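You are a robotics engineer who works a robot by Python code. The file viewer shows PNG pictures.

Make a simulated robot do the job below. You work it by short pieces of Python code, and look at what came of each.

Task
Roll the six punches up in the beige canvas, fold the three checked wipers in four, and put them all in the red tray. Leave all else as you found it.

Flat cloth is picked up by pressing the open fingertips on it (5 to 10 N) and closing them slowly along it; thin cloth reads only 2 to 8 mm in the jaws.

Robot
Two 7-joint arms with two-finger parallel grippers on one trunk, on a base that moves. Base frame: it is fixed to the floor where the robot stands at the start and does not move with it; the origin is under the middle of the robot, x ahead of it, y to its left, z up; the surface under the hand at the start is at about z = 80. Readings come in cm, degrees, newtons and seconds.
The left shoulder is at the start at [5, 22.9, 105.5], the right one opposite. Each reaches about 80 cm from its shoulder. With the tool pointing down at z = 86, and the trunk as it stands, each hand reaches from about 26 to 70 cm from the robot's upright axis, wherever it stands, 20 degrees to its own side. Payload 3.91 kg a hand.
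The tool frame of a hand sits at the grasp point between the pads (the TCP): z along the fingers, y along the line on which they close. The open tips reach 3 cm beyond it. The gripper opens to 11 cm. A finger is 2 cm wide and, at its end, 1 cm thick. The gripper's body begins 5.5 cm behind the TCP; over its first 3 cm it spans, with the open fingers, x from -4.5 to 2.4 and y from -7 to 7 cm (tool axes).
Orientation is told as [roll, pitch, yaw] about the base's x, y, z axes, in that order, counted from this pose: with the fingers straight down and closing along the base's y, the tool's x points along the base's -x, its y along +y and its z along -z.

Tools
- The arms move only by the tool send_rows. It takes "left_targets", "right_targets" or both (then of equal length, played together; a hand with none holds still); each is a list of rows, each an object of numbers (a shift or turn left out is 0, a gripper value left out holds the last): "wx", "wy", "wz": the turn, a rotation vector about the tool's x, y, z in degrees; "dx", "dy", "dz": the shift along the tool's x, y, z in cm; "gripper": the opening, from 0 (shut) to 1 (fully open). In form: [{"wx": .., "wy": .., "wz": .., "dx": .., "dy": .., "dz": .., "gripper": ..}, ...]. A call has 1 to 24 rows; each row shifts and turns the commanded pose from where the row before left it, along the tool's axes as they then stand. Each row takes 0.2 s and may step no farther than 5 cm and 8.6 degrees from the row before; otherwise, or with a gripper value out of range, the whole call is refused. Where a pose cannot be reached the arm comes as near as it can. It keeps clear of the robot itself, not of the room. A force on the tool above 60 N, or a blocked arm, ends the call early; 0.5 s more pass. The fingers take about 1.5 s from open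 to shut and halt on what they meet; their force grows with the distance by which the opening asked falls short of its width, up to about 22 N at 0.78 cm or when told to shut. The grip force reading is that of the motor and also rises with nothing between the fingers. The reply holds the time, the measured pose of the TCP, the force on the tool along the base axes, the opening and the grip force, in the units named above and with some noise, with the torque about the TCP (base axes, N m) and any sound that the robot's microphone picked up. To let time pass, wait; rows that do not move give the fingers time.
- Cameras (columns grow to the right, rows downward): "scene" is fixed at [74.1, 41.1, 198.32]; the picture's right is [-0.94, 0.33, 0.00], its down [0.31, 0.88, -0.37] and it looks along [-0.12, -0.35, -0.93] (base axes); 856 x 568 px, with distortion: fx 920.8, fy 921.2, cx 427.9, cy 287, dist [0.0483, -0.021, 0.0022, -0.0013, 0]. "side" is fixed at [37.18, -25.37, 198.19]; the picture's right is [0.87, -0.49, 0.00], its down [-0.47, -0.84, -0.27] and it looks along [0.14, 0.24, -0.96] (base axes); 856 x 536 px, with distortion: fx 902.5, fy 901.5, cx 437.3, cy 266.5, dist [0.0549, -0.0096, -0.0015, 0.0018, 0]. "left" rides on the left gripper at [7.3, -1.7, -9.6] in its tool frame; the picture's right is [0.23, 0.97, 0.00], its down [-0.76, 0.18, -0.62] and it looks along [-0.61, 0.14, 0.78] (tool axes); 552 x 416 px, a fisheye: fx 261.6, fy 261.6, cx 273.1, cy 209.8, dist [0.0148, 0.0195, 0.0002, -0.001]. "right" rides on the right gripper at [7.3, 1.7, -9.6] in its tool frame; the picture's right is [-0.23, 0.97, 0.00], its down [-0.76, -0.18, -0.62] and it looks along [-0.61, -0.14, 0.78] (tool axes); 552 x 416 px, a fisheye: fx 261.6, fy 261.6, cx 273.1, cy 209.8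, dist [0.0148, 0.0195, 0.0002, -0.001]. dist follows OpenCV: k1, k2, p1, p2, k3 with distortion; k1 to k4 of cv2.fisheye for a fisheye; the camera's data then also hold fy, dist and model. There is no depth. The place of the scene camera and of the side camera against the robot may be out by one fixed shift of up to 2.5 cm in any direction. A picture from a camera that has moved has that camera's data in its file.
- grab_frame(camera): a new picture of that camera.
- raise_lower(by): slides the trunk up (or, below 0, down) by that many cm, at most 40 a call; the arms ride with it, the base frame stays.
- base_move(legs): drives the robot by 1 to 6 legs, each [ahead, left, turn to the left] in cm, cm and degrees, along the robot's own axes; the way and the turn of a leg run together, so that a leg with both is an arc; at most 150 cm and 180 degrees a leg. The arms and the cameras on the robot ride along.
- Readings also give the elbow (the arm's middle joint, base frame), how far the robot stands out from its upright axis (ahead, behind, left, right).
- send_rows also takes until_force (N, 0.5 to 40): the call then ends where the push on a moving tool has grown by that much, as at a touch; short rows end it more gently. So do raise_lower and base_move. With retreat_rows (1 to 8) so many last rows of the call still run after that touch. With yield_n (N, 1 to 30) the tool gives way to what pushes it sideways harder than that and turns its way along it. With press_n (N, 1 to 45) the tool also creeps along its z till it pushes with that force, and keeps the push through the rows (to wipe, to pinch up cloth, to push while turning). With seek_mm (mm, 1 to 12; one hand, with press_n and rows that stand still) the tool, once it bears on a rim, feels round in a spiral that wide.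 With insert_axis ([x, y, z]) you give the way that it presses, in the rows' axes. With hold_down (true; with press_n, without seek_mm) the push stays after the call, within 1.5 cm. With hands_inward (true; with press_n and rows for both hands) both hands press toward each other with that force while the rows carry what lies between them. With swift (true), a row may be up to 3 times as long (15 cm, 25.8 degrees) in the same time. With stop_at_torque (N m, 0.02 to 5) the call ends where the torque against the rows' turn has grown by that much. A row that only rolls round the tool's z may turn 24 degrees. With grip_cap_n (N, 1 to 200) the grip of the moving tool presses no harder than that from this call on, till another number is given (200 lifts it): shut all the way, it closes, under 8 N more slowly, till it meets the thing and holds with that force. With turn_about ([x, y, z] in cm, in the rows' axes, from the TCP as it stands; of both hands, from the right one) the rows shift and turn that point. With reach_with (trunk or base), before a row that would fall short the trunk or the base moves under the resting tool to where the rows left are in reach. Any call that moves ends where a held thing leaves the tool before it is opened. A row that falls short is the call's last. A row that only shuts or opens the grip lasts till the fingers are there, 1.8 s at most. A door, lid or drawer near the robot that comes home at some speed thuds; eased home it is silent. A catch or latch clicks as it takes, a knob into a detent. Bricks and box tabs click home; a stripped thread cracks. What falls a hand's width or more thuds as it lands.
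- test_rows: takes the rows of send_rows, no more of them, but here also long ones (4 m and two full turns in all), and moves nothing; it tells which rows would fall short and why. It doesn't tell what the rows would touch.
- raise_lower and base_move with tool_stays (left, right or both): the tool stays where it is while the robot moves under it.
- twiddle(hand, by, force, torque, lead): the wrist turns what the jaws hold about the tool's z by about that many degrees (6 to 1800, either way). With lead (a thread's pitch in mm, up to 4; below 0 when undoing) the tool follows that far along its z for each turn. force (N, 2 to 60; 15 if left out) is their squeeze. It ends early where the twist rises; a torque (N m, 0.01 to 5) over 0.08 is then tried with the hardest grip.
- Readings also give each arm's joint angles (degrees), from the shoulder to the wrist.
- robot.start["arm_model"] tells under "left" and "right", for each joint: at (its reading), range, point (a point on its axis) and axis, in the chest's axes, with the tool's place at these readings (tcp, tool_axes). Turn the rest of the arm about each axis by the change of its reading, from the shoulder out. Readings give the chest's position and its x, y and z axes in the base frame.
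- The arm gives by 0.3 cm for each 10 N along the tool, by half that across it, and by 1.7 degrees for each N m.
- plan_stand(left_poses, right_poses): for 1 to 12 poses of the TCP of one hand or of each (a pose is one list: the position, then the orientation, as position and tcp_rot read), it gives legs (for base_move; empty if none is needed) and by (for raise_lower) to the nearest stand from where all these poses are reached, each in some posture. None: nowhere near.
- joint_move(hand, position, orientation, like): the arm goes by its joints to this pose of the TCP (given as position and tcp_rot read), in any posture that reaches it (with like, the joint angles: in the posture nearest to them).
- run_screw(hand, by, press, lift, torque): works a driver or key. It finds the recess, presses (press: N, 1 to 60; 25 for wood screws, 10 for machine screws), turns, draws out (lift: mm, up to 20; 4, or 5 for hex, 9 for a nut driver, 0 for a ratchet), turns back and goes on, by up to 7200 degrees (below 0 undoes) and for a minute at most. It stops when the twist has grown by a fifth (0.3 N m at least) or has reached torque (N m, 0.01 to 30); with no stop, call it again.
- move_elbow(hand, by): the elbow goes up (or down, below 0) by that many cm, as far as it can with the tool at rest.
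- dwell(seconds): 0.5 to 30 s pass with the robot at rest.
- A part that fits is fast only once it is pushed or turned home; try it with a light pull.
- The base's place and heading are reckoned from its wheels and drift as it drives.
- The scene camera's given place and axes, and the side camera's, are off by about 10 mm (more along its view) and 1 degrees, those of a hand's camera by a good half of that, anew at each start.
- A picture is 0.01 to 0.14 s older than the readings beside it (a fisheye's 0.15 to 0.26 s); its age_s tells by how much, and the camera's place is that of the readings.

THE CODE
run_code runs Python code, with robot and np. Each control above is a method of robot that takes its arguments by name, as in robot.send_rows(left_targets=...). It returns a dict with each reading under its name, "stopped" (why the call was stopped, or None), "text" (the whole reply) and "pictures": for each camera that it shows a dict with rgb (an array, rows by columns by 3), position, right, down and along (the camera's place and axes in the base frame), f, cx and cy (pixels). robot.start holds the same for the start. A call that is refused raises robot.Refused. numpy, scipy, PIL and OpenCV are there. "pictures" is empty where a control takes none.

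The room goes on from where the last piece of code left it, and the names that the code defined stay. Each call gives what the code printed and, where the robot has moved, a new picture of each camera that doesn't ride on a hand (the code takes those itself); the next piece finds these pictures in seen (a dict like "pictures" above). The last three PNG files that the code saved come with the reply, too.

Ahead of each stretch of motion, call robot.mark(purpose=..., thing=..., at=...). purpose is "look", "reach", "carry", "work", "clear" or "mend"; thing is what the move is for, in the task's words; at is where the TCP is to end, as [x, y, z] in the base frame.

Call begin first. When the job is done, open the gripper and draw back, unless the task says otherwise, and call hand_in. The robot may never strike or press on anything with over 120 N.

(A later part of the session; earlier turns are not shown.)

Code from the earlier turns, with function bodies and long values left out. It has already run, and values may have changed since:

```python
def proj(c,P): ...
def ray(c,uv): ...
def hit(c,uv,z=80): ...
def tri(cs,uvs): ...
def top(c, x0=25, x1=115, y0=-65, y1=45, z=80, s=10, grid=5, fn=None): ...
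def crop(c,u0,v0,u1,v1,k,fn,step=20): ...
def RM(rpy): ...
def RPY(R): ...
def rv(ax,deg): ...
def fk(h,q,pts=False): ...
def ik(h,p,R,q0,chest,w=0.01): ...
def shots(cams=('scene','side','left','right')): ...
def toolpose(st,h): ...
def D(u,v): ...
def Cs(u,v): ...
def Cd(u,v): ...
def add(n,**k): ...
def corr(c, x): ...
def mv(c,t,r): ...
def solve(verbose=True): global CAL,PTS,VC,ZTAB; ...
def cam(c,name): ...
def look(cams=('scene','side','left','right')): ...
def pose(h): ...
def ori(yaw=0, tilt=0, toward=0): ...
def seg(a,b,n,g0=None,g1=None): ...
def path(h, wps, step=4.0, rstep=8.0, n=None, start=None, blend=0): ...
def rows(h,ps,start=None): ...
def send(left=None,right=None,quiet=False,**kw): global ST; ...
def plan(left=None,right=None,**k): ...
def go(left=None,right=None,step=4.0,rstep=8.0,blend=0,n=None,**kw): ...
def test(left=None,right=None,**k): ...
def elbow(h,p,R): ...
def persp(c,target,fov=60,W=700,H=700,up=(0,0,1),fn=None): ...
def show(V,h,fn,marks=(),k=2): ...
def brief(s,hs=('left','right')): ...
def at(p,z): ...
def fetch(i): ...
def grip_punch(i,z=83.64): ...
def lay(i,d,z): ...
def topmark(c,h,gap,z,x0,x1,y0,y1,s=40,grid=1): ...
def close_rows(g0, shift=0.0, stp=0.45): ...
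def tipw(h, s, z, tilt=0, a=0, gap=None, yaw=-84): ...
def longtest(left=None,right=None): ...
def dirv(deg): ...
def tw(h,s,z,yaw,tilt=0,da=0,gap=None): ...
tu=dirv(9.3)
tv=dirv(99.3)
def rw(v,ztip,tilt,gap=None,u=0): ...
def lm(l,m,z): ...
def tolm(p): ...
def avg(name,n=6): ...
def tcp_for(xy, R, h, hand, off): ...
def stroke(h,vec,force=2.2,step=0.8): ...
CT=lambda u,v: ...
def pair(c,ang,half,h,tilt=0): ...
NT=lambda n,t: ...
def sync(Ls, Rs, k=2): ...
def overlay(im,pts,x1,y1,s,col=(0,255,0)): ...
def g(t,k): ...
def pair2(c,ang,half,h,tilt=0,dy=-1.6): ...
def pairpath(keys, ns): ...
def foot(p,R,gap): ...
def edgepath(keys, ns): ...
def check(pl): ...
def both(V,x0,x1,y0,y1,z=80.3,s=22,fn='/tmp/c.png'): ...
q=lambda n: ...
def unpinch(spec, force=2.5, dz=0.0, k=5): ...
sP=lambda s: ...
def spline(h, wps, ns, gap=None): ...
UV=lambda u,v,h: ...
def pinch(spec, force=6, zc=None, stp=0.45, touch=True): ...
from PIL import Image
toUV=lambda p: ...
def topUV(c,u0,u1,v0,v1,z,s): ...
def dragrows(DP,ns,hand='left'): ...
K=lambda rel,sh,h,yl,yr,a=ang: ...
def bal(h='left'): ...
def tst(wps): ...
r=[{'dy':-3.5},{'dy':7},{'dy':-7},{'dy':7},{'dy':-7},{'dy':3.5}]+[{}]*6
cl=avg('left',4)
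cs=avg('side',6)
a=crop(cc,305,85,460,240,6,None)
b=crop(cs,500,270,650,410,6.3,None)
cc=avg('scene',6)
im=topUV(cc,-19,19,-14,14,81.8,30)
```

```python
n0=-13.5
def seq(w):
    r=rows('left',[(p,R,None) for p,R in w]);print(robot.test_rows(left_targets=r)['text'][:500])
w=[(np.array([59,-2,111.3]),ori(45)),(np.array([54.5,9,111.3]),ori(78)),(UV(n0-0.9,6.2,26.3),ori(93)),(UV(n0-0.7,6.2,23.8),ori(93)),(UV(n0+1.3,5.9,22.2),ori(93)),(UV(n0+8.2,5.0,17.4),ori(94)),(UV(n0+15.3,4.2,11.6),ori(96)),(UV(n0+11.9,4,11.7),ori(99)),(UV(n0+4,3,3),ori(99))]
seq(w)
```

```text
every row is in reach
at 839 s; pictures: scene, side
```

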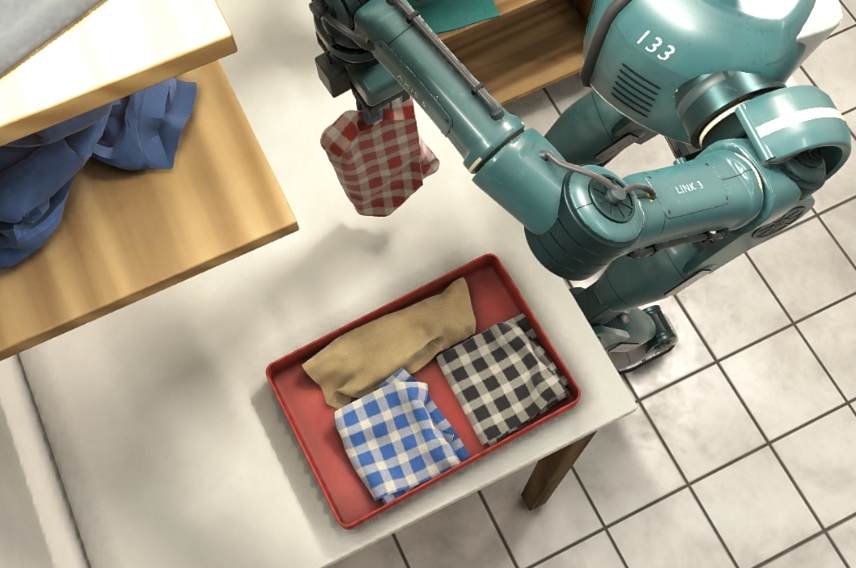

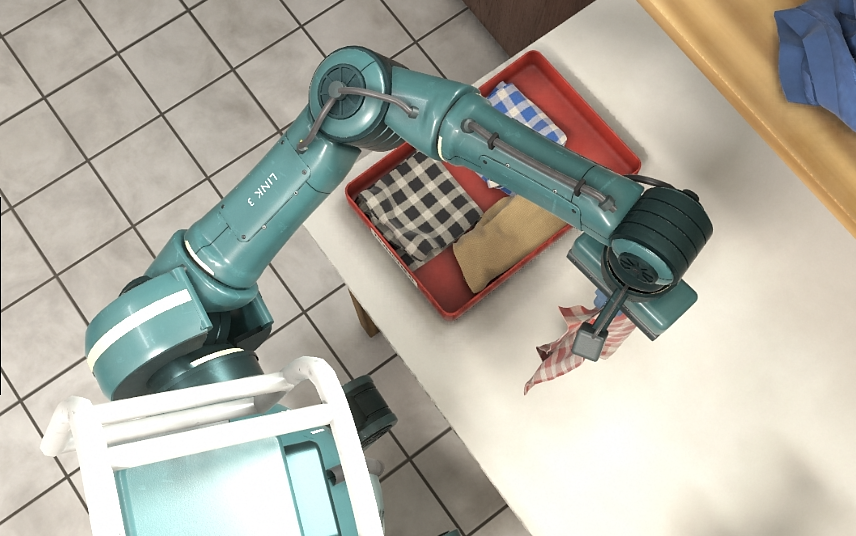

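```python
tgt=UV(n0-0.9,6.2,26.0)
robot.mark(purpose='carry',thing='red checked wiper',at=[float(x) for x in tgt])
r=spline('left',[(np.array([59.3,-2,111.9]),ori(45)),(np.array([54.5,9.5,111.6]),ori(78)),(tgt,ori(93))],[6,6,7])
if check({'left':r}): send(left=r+[{}]*3)
cl=avg('left',3);cc=avg('scene',4);cs=avg('side',4)
crop(cl,100,0,460,260,3.5,'/tmp/d.png')
crop(cs,300,110,520,330,4.5,'/tmp/c.png')
```

```text
every row is in reach
  l [ 51.28  16.7  109.65] [ 0.   0.1 92.8] F [-0.3 -0.5  0.1] gap 0.41 gf 13.1 elb [ 33.  36. 115.]
at 844 s; pictures: scene, side, d.png, c.png
```

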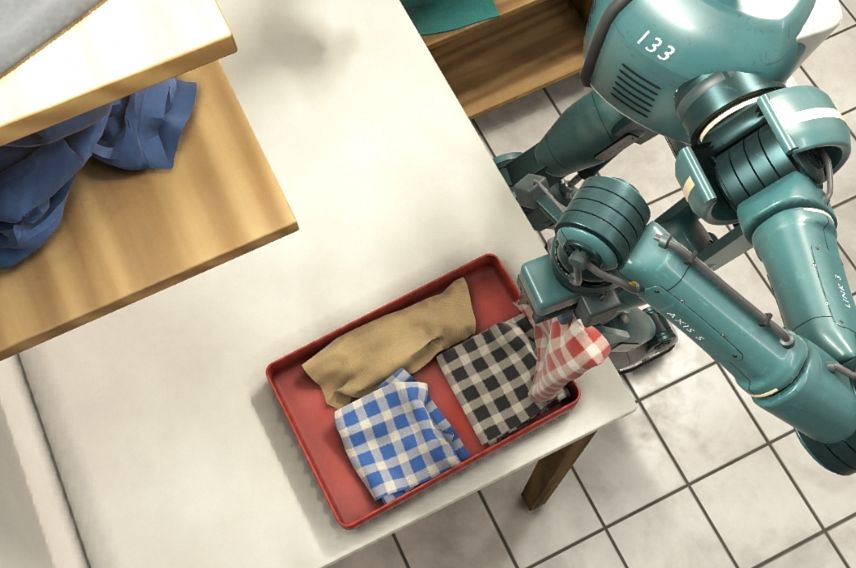

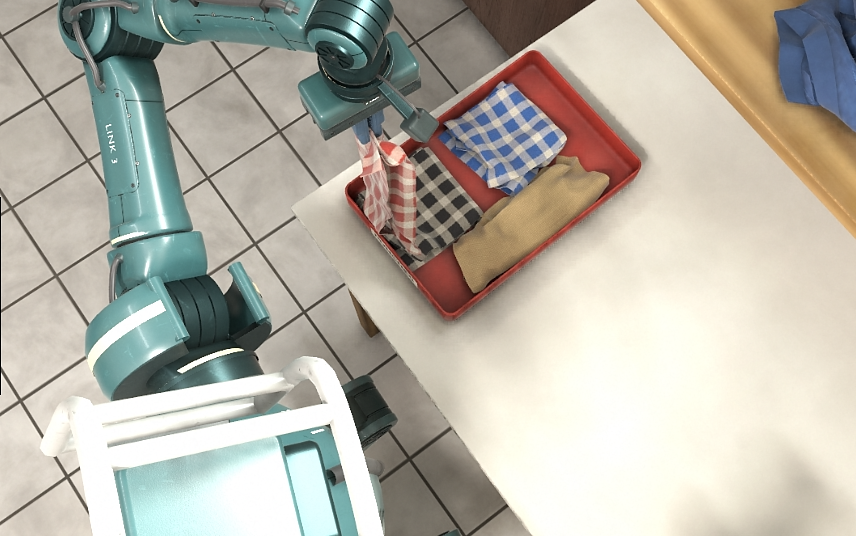

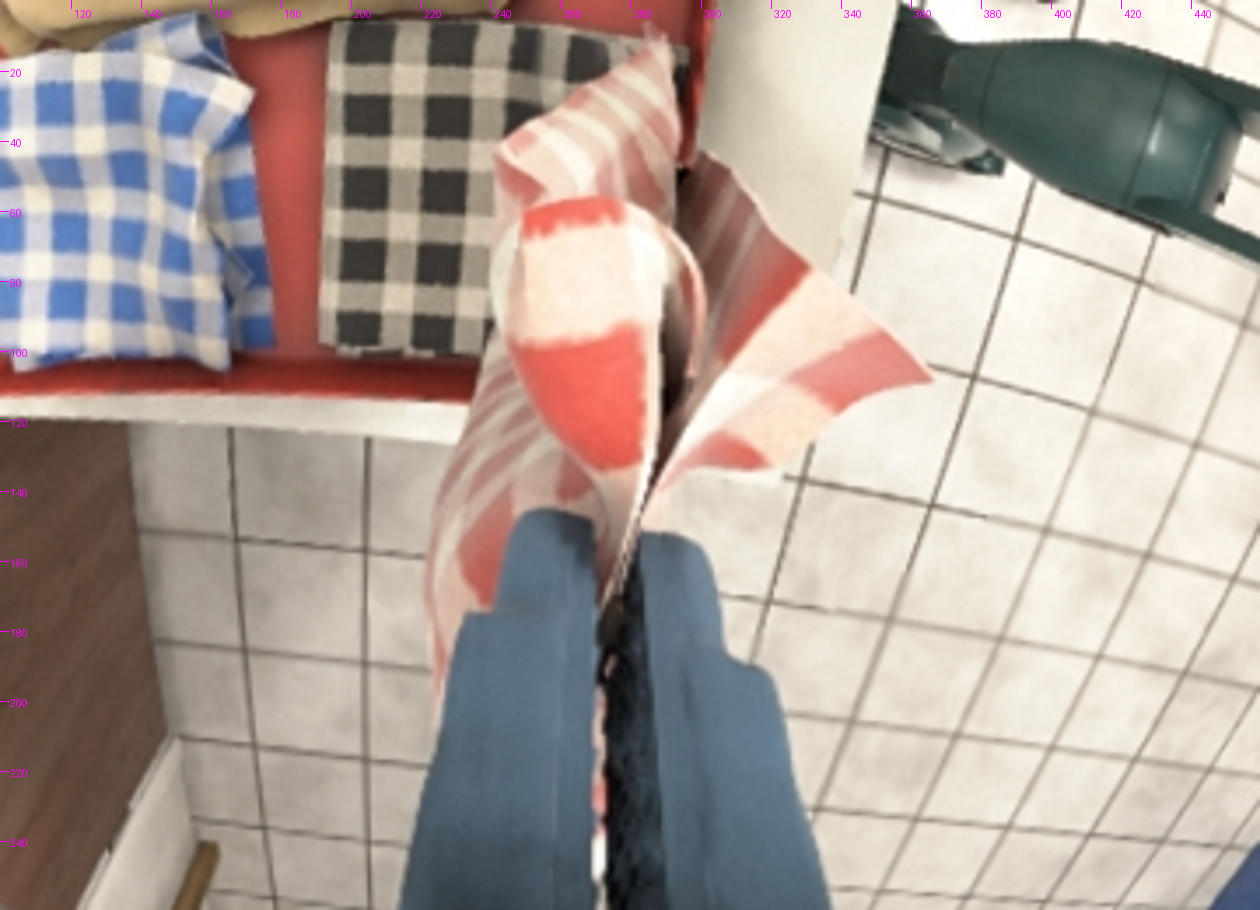

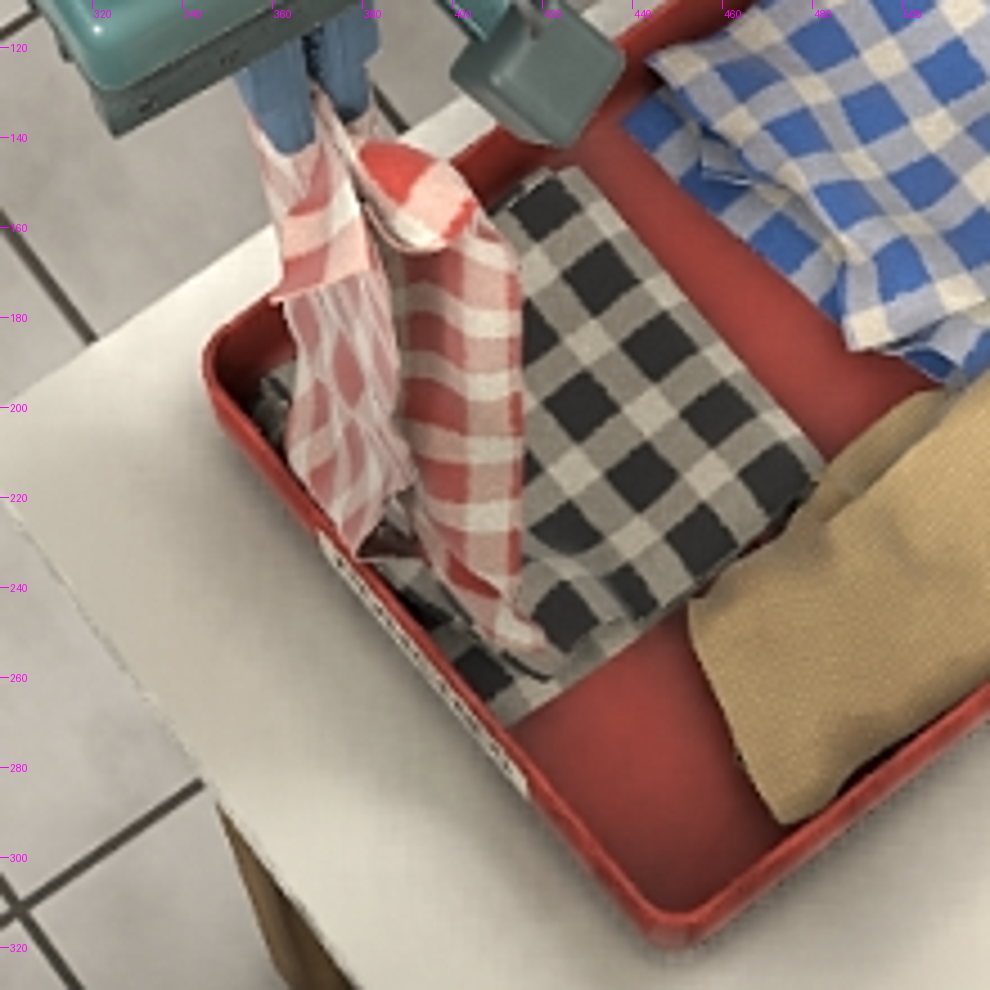

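```python
cl=avg('left',4);cc=avg('scene',8);cs=avg('side',12)
a=crop(cs,350,180,440,275,10,None);b=crop(cc,500,280,620,420,6.8,None)
im=Image.new('RGB',(a.size[0]+b.size[0],max(a.size[1],b.size[1])));im.paste(a,(0,0));im.paste(b,(a.size[0],0));im.save('/tmp/c.png')
P=np.array([50,15,90.]);print(proj(cs,P),proj(cs,P+[0,0,-3]),proj(cs,P+3*tu),proj(cs,P+3*tv))
```

```text
[374.17 202.08] [375.64 210.24] [392.92 188.24] [359.75 184.75]
at 844 s; pictures: c.png
```

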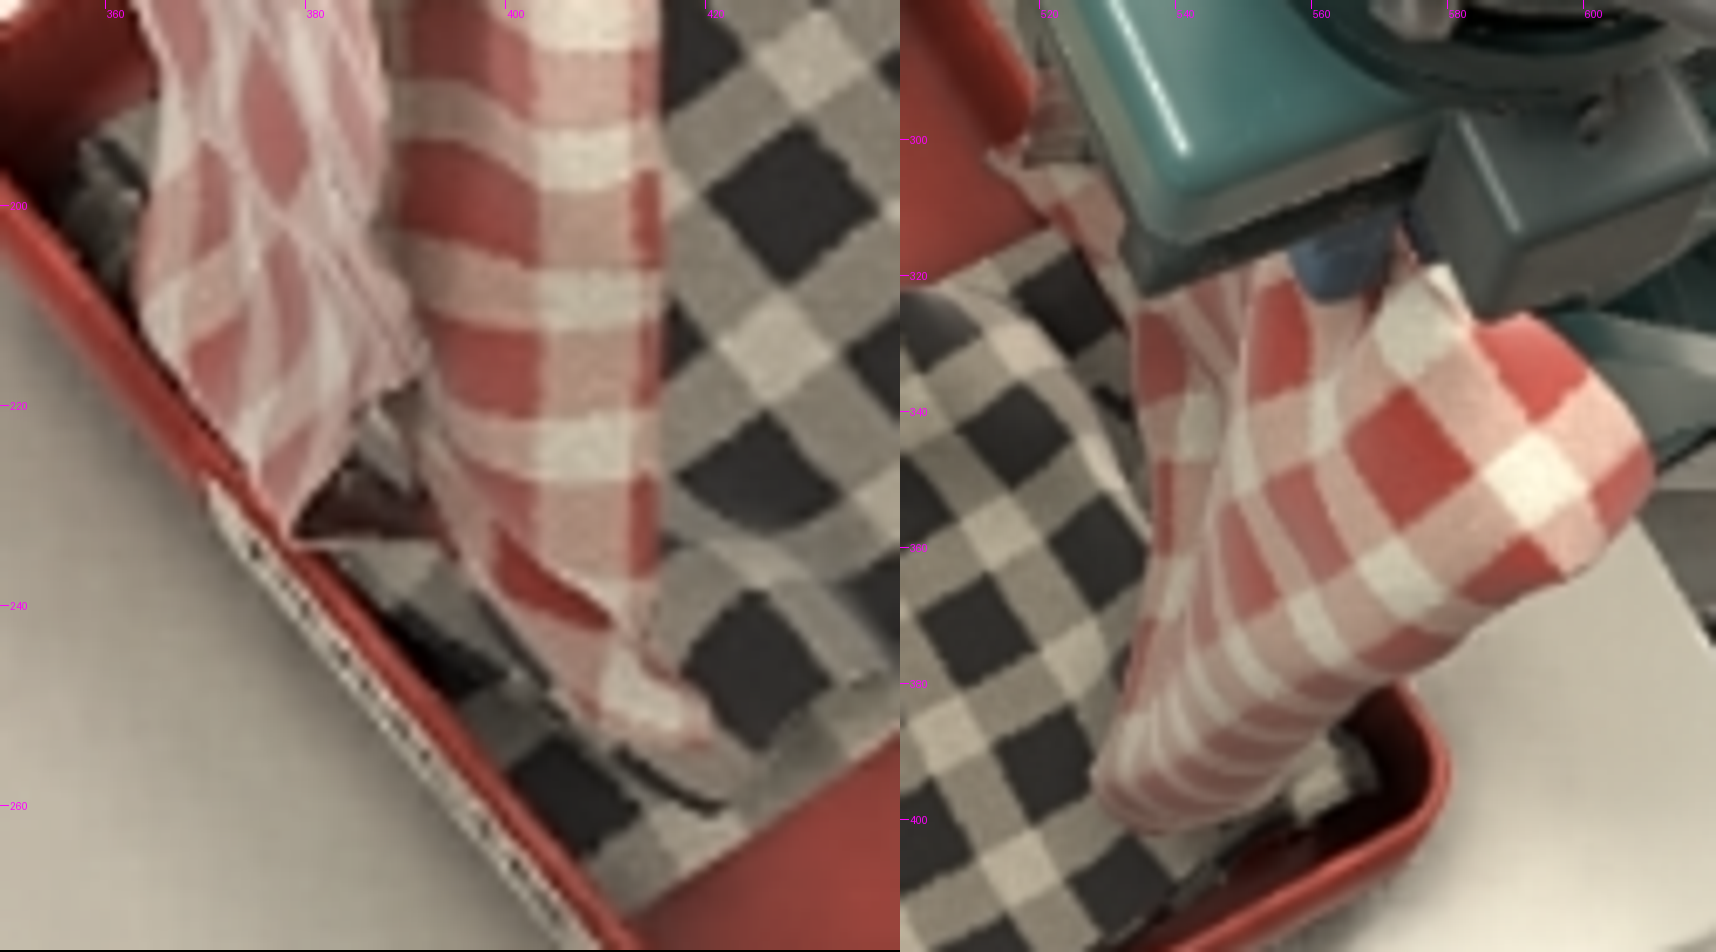

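```python
p,e=tri([cc,cs],[(513,302),(422,259)]);print(p,toUV(p),e)
for z in (84,85,86): print(z,[np.round(toUV(q),1).tolist() for q in hit(cc,[(528,394),(537,402),(548,398)],z)])
print(toUV(pose('left')[0]))
```

```text
[52.1   6.84 85.29] [-15.2  -3.7] [0.17094920967737293, 0.17094920967737393]
84 [[-11.1, 7.6], [-11.6, 9.1], [-13.0, 9.3]]
85 [[-10.9, 7.8], [-11.4, 9.2], [-12.8, 9.4]]
86 [[-10.7, 8.0], [-11.1, 9.4], [-12.6, 9.6]]
[-14.4   6.2]
at 844 s; pictures: none, as the robot has not moved
```

```python
tgt=UV(-5.6,5.0,17.4)
robot.mark(purpose='work',thing='red checked wiper',at=[float(x) for x in tgt])
r=spline('left',[(UV(-14.9,6.8,24.2),ori(103)),(UV(-13.9,6.7,22.9),ori(104)),(UV(-11.7,6.2,21.7),ori(104)),(tgt,ori(102))],[4,2,3,6])
if check({'left':r}): send(left=r+[{}])
cl=avg('left',3);cc=avg('scene',4);cs=avg('side',6)
a=topUV(cs,-19,6,-8,14,82.3,36);b=topUV(cl,-19,6,-8,14,82.3,36)
Image.fromarray(np.hstack([a,b])).save('/tmp/c.png')
crop(cs,330,110,520,300,5,'/tmp/d.png')
```

```text
every row is in reach
  l [ 60.17  17.   100.96] [ -0.2   0.1 102.2] F [-0.6 -0.7 -0.1] gap 0.41 gf 13.4 elb [ 37.  35. 114.]
at 848 s; pictures: scene, side, c.png, d.png
```

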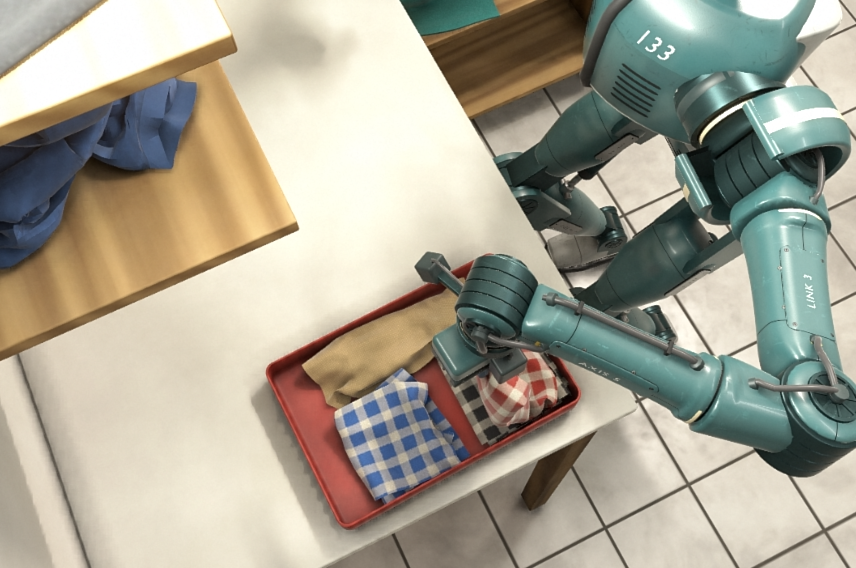

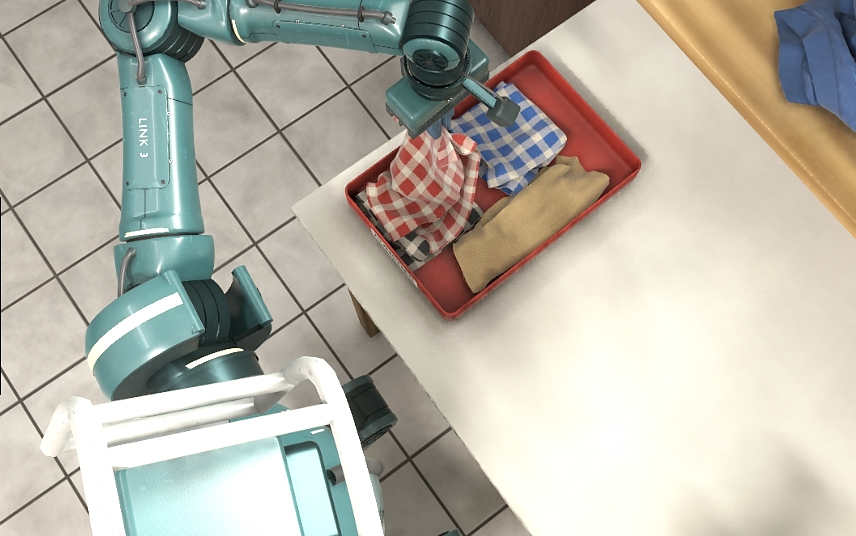

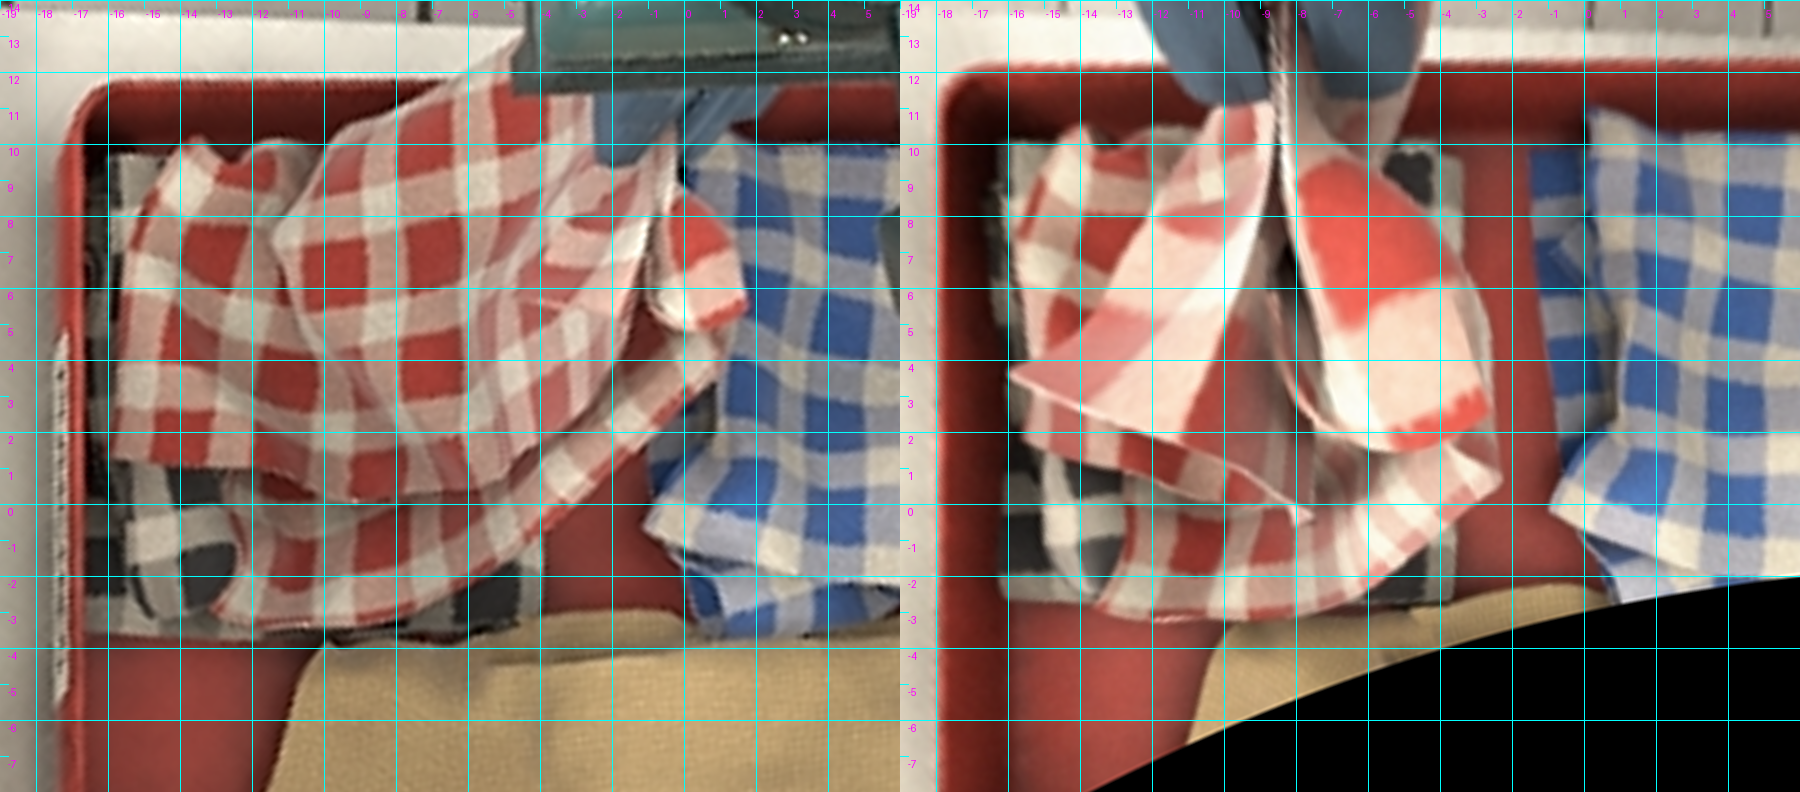

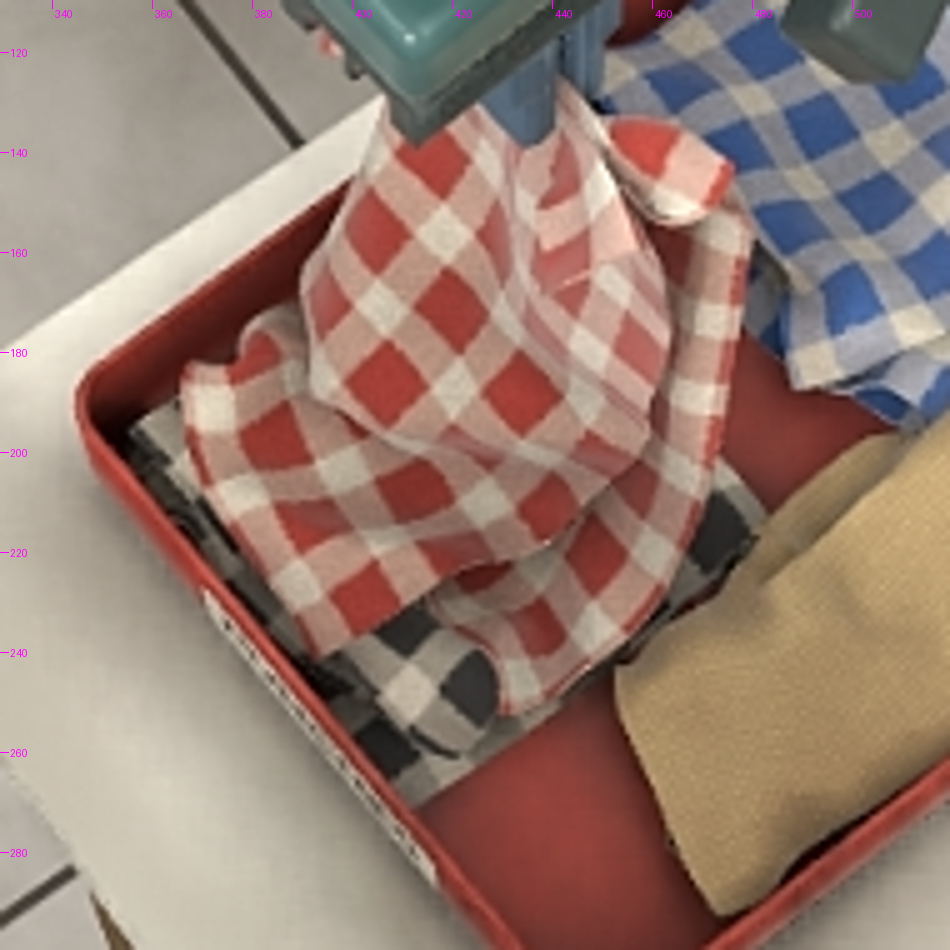

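```python
tgt=UV(1.5,3.2,11.6)
robot.mark(purpose='work',thing='red checked wiper',at=[float(x) for x in tgt])
r=spline('left',[(UV(-2,4.0,14.6),ori(100.5)),(tgt,ori(99.3))],[4,4])
if check({'left':r}): send(left=r+[{}])
cl=avg('left',3);cc=avg('scene',4);cs=avg('side',8)
a=topUV(cs,-19,6,-8,14,82.3,36);b=topUV(cl,-19,6,-8,14,82.3,36)
Image.fromarray(np.hstack([a,b])).save('/tmp/c.png')
a=crop(cs,335,120,515,290,5.2,None);b=crop(cc,430,300,590,460,5.5,None)
im=Image.new('RGB',(a.size[0]+b.size[0],max(a.size[1],b.size[1])));im.paste(a,(0,0));im.paste(b,(a.size[0],0));im.save('/tmp/d.png')
```

```text
every row is in reach
  l [67.46 16.3  95.16] [ 0.3 -0.1 99.4] F [-0.5 -0.5  0. ] gap 0.41 gf 13.8 elb [ 42.  32. 113.]
at 850 s; pictures: scene, side, c.png, d.png
```

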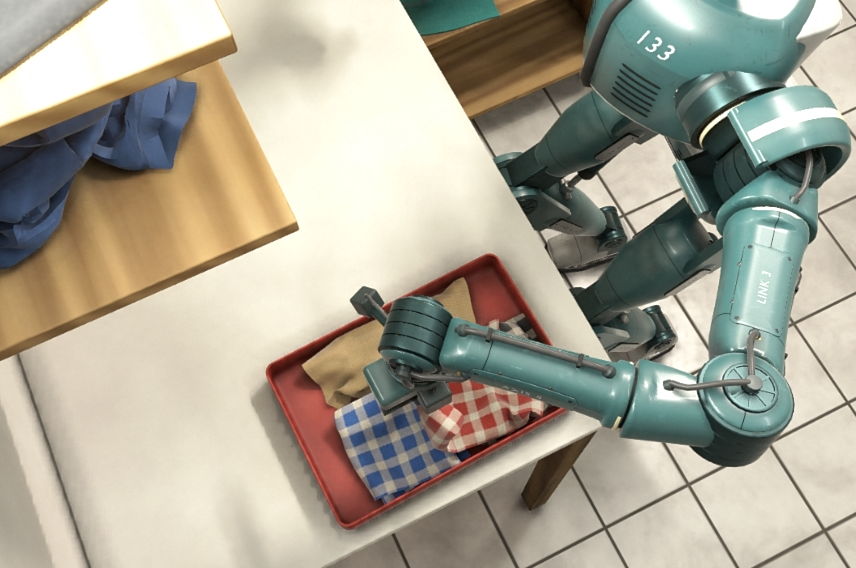

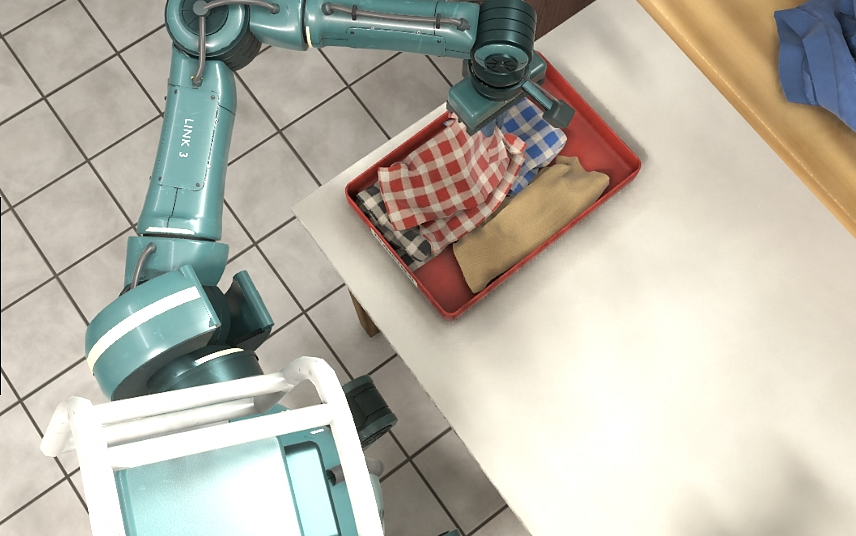

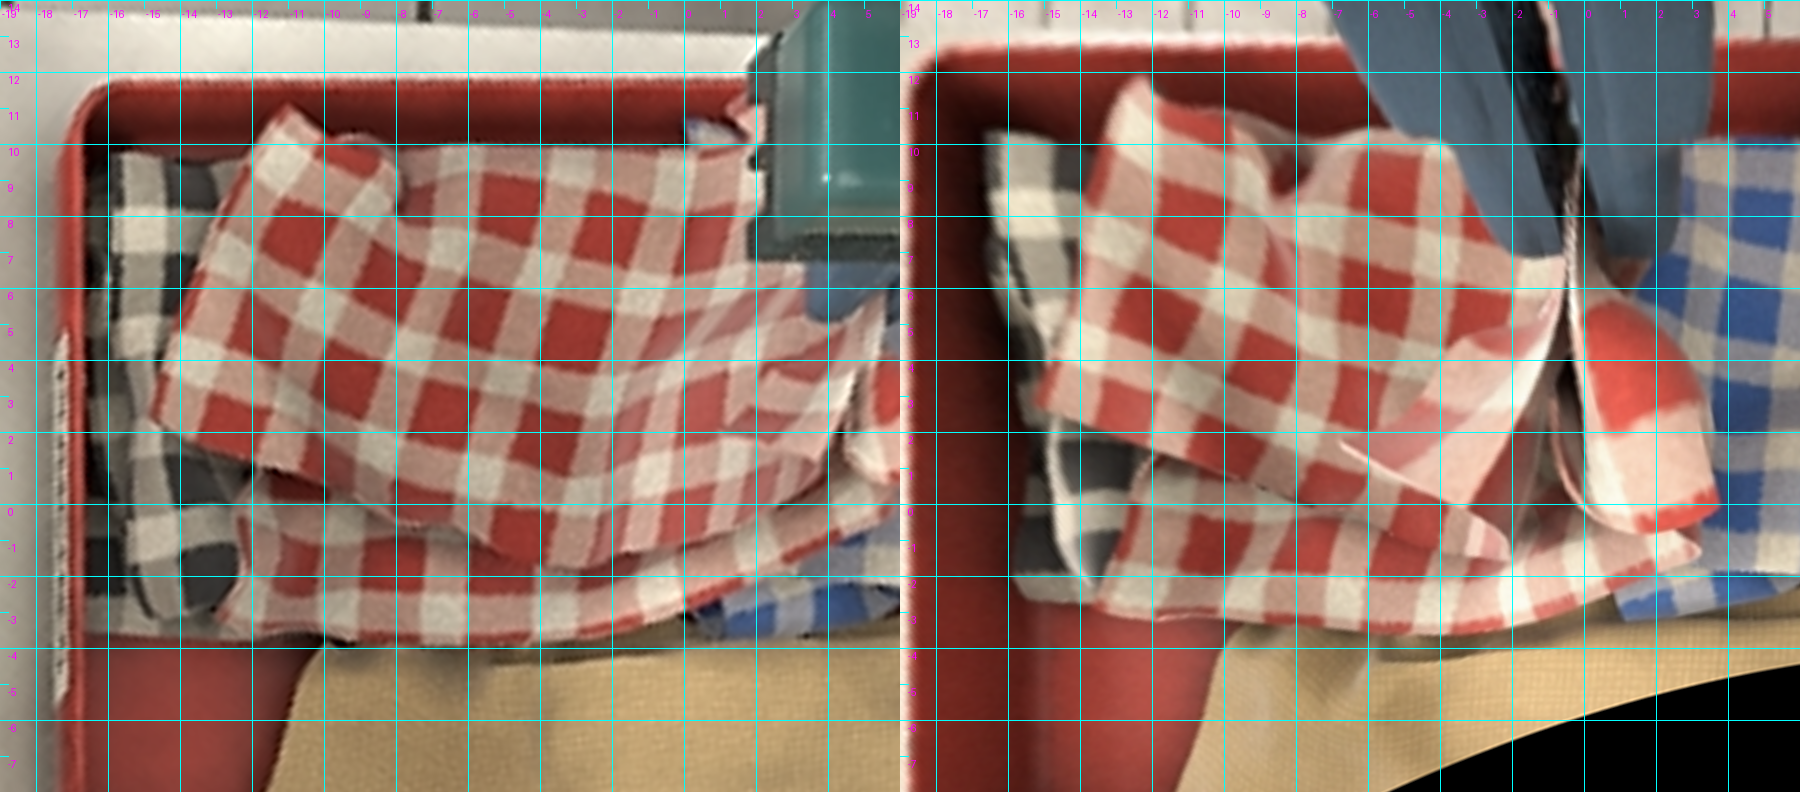

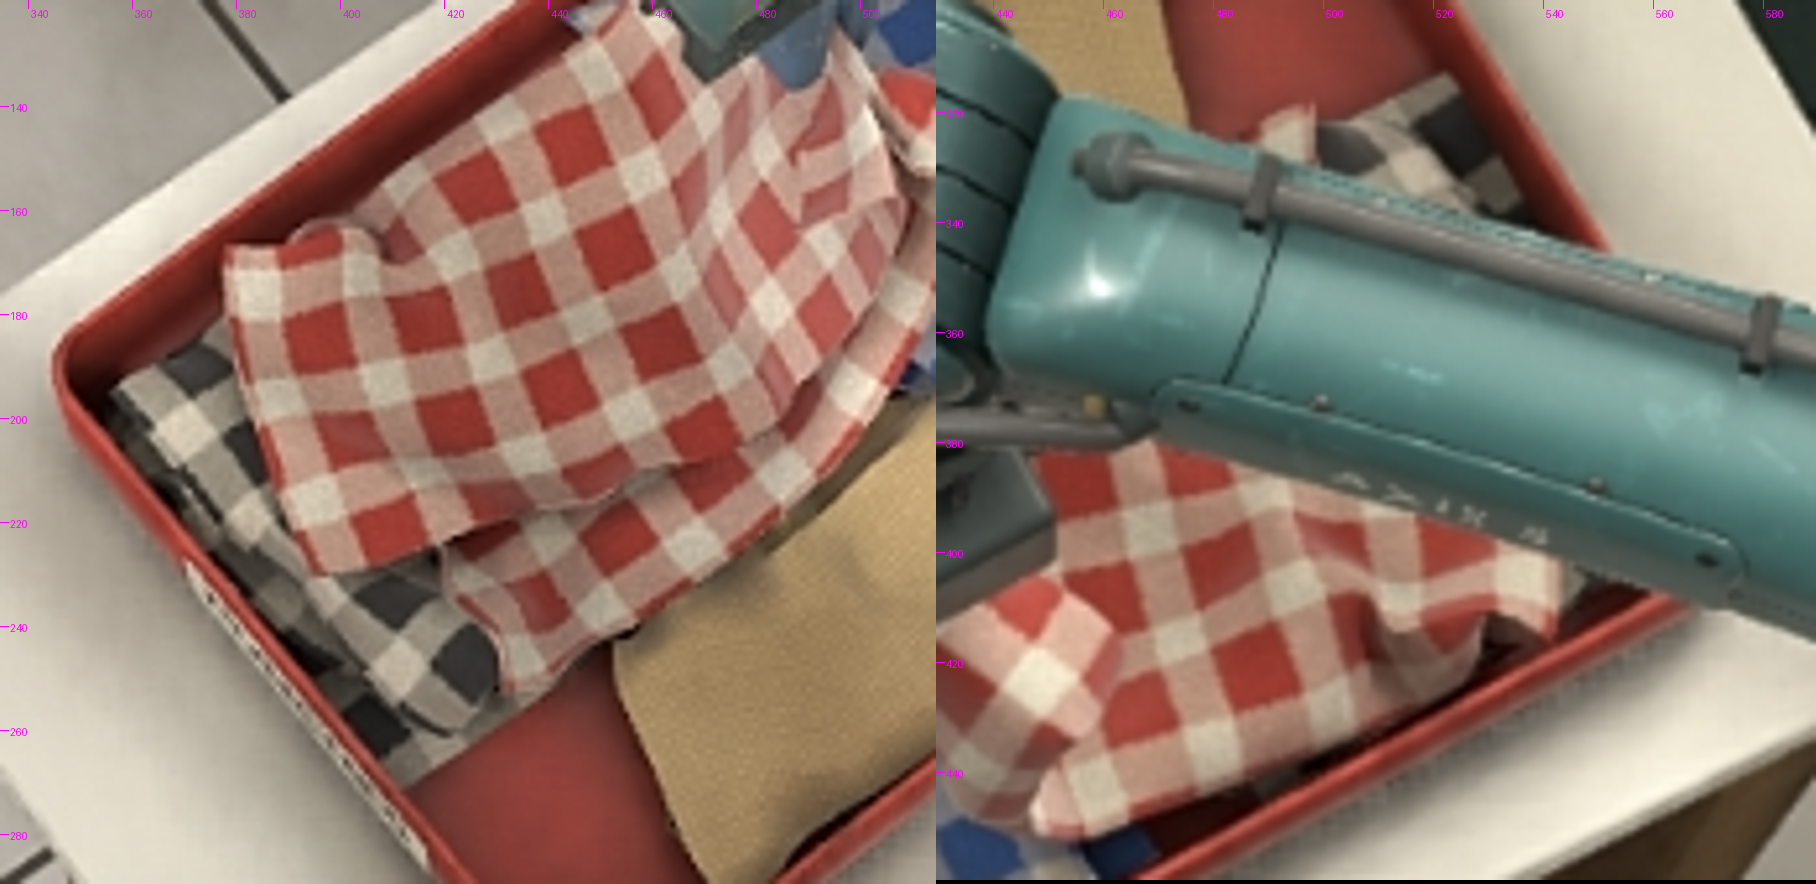

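```python
cl=avg('left',5)
crop(cl,280,20,480,200,6,'/tmp/c.png')
p,e=tri([cs,cc],[(378,167),(542,415)]);print('fold end',p,toUV(p),e)
p,e=tri([cs,cc],[(383,176),(537,404)]);print('white sq',p,toUV(p),e)
p,e=tri([cs,cc],[(430.5,252),(497.5,319)]);print('top layer corner',p,toUV(p),e)
crop(cc,480,385,570,450,13,'/tmp/d.png')
```

```text
fold end [53.6  21.6  83.47] [-11.3  10.7] [0.06005499721476986, 0.06005499721474706]
white sq [53.62 20.1  83.43] [-11.5   9.2] [0.004779967792121268, 0.0047799677921099015]
top layer corner [54.14  7.7  82.72] [-13.   -3.1] [0.0923800975117332, 0.09238009751173244]
at 850 s; pictures: c.png, d.png
```

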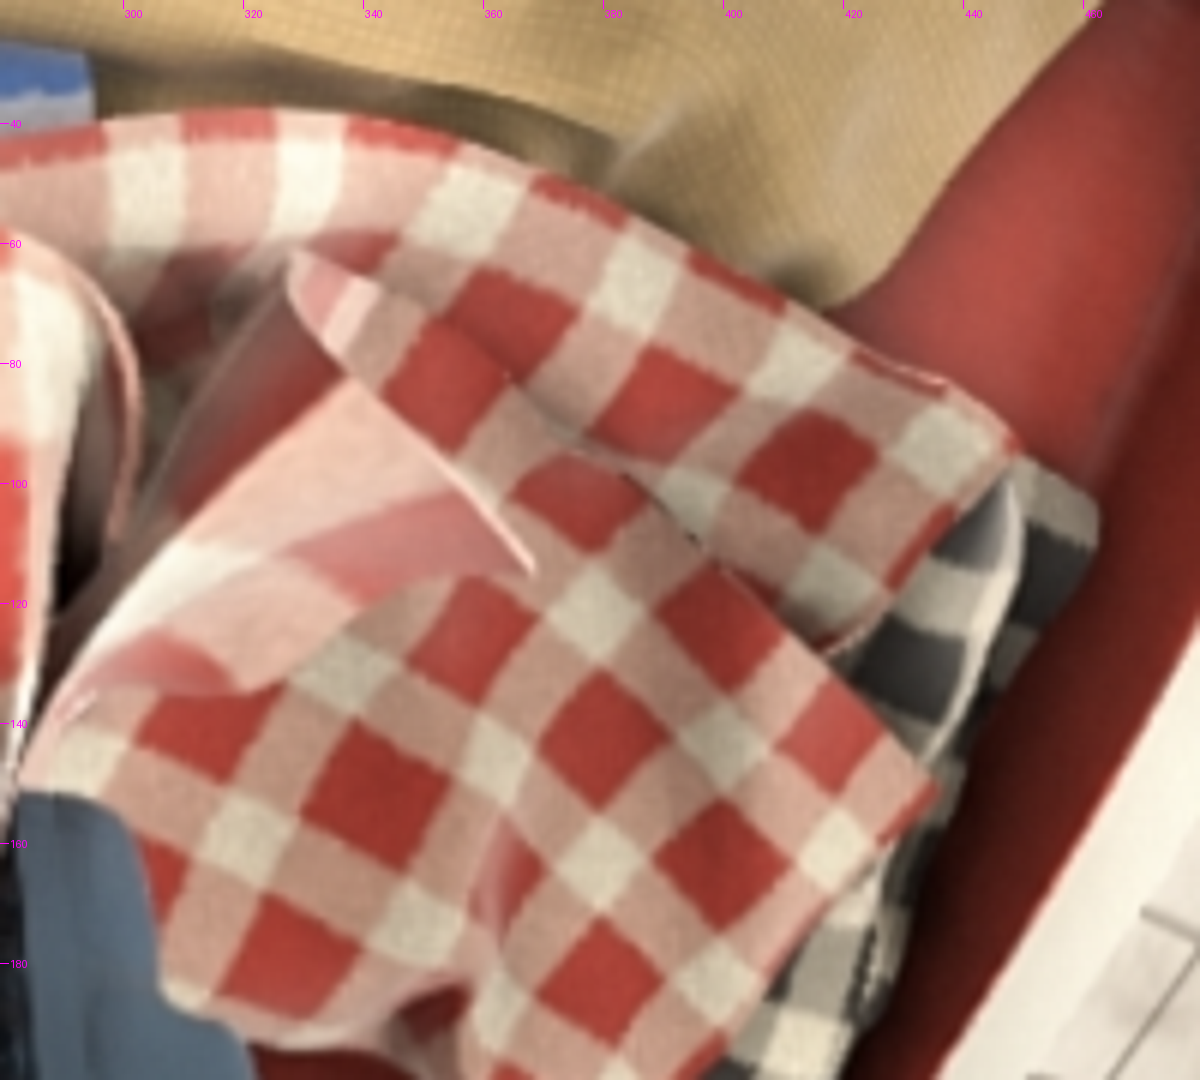

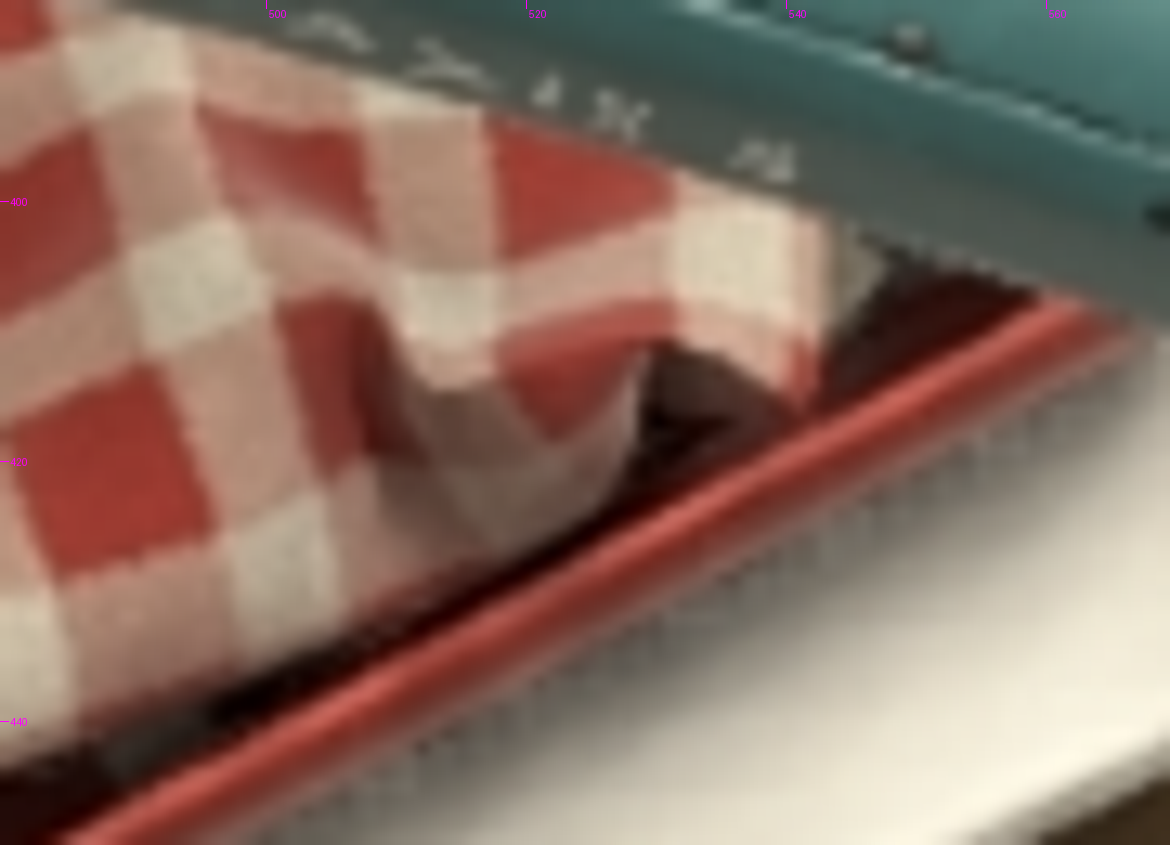

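```python
tgt=UV(-15.5,6.6,25.6)
robot.mark(purpose='mend',thing='red checked wiper',at=[float(x) for x in tgt])
r=spline('left',[(UV(-4.5,4.6,17.6),ori(101)),(UV(-11,6.0,23.6),ori(103)),(tgt,ori(104))],[5,5,5])
if check({'left':r}): send(left=r+[{}]*3)
cl=avg('left',4);cc=avg('scene',6);cs=avg('side',8)
a=crop(cs,330,110,450,280,5.5,None);b=crop(cc,490,270,630,430,5.8,None)
im=Image.new('RGB',(a.size[0]+b.size[0],max(a.size[1],b.size[1])));im.paste(a,(0,0));im.paste(b,(a.size[0],0));im.save('/tmp/c.png')
crop(cl,160,0,400,200,4,'/tmp/d.png')
```

```text
every row is in reach
  l [ 50.13  16.96 109.22] [ -0.1   0.1 103.8] F [-0.3 -0.7  0. ] gap 0.41 gf 13.2 elb [ 32.  37. 115.]
at 854 s; pictures: scene, side, c.png, d.png
```

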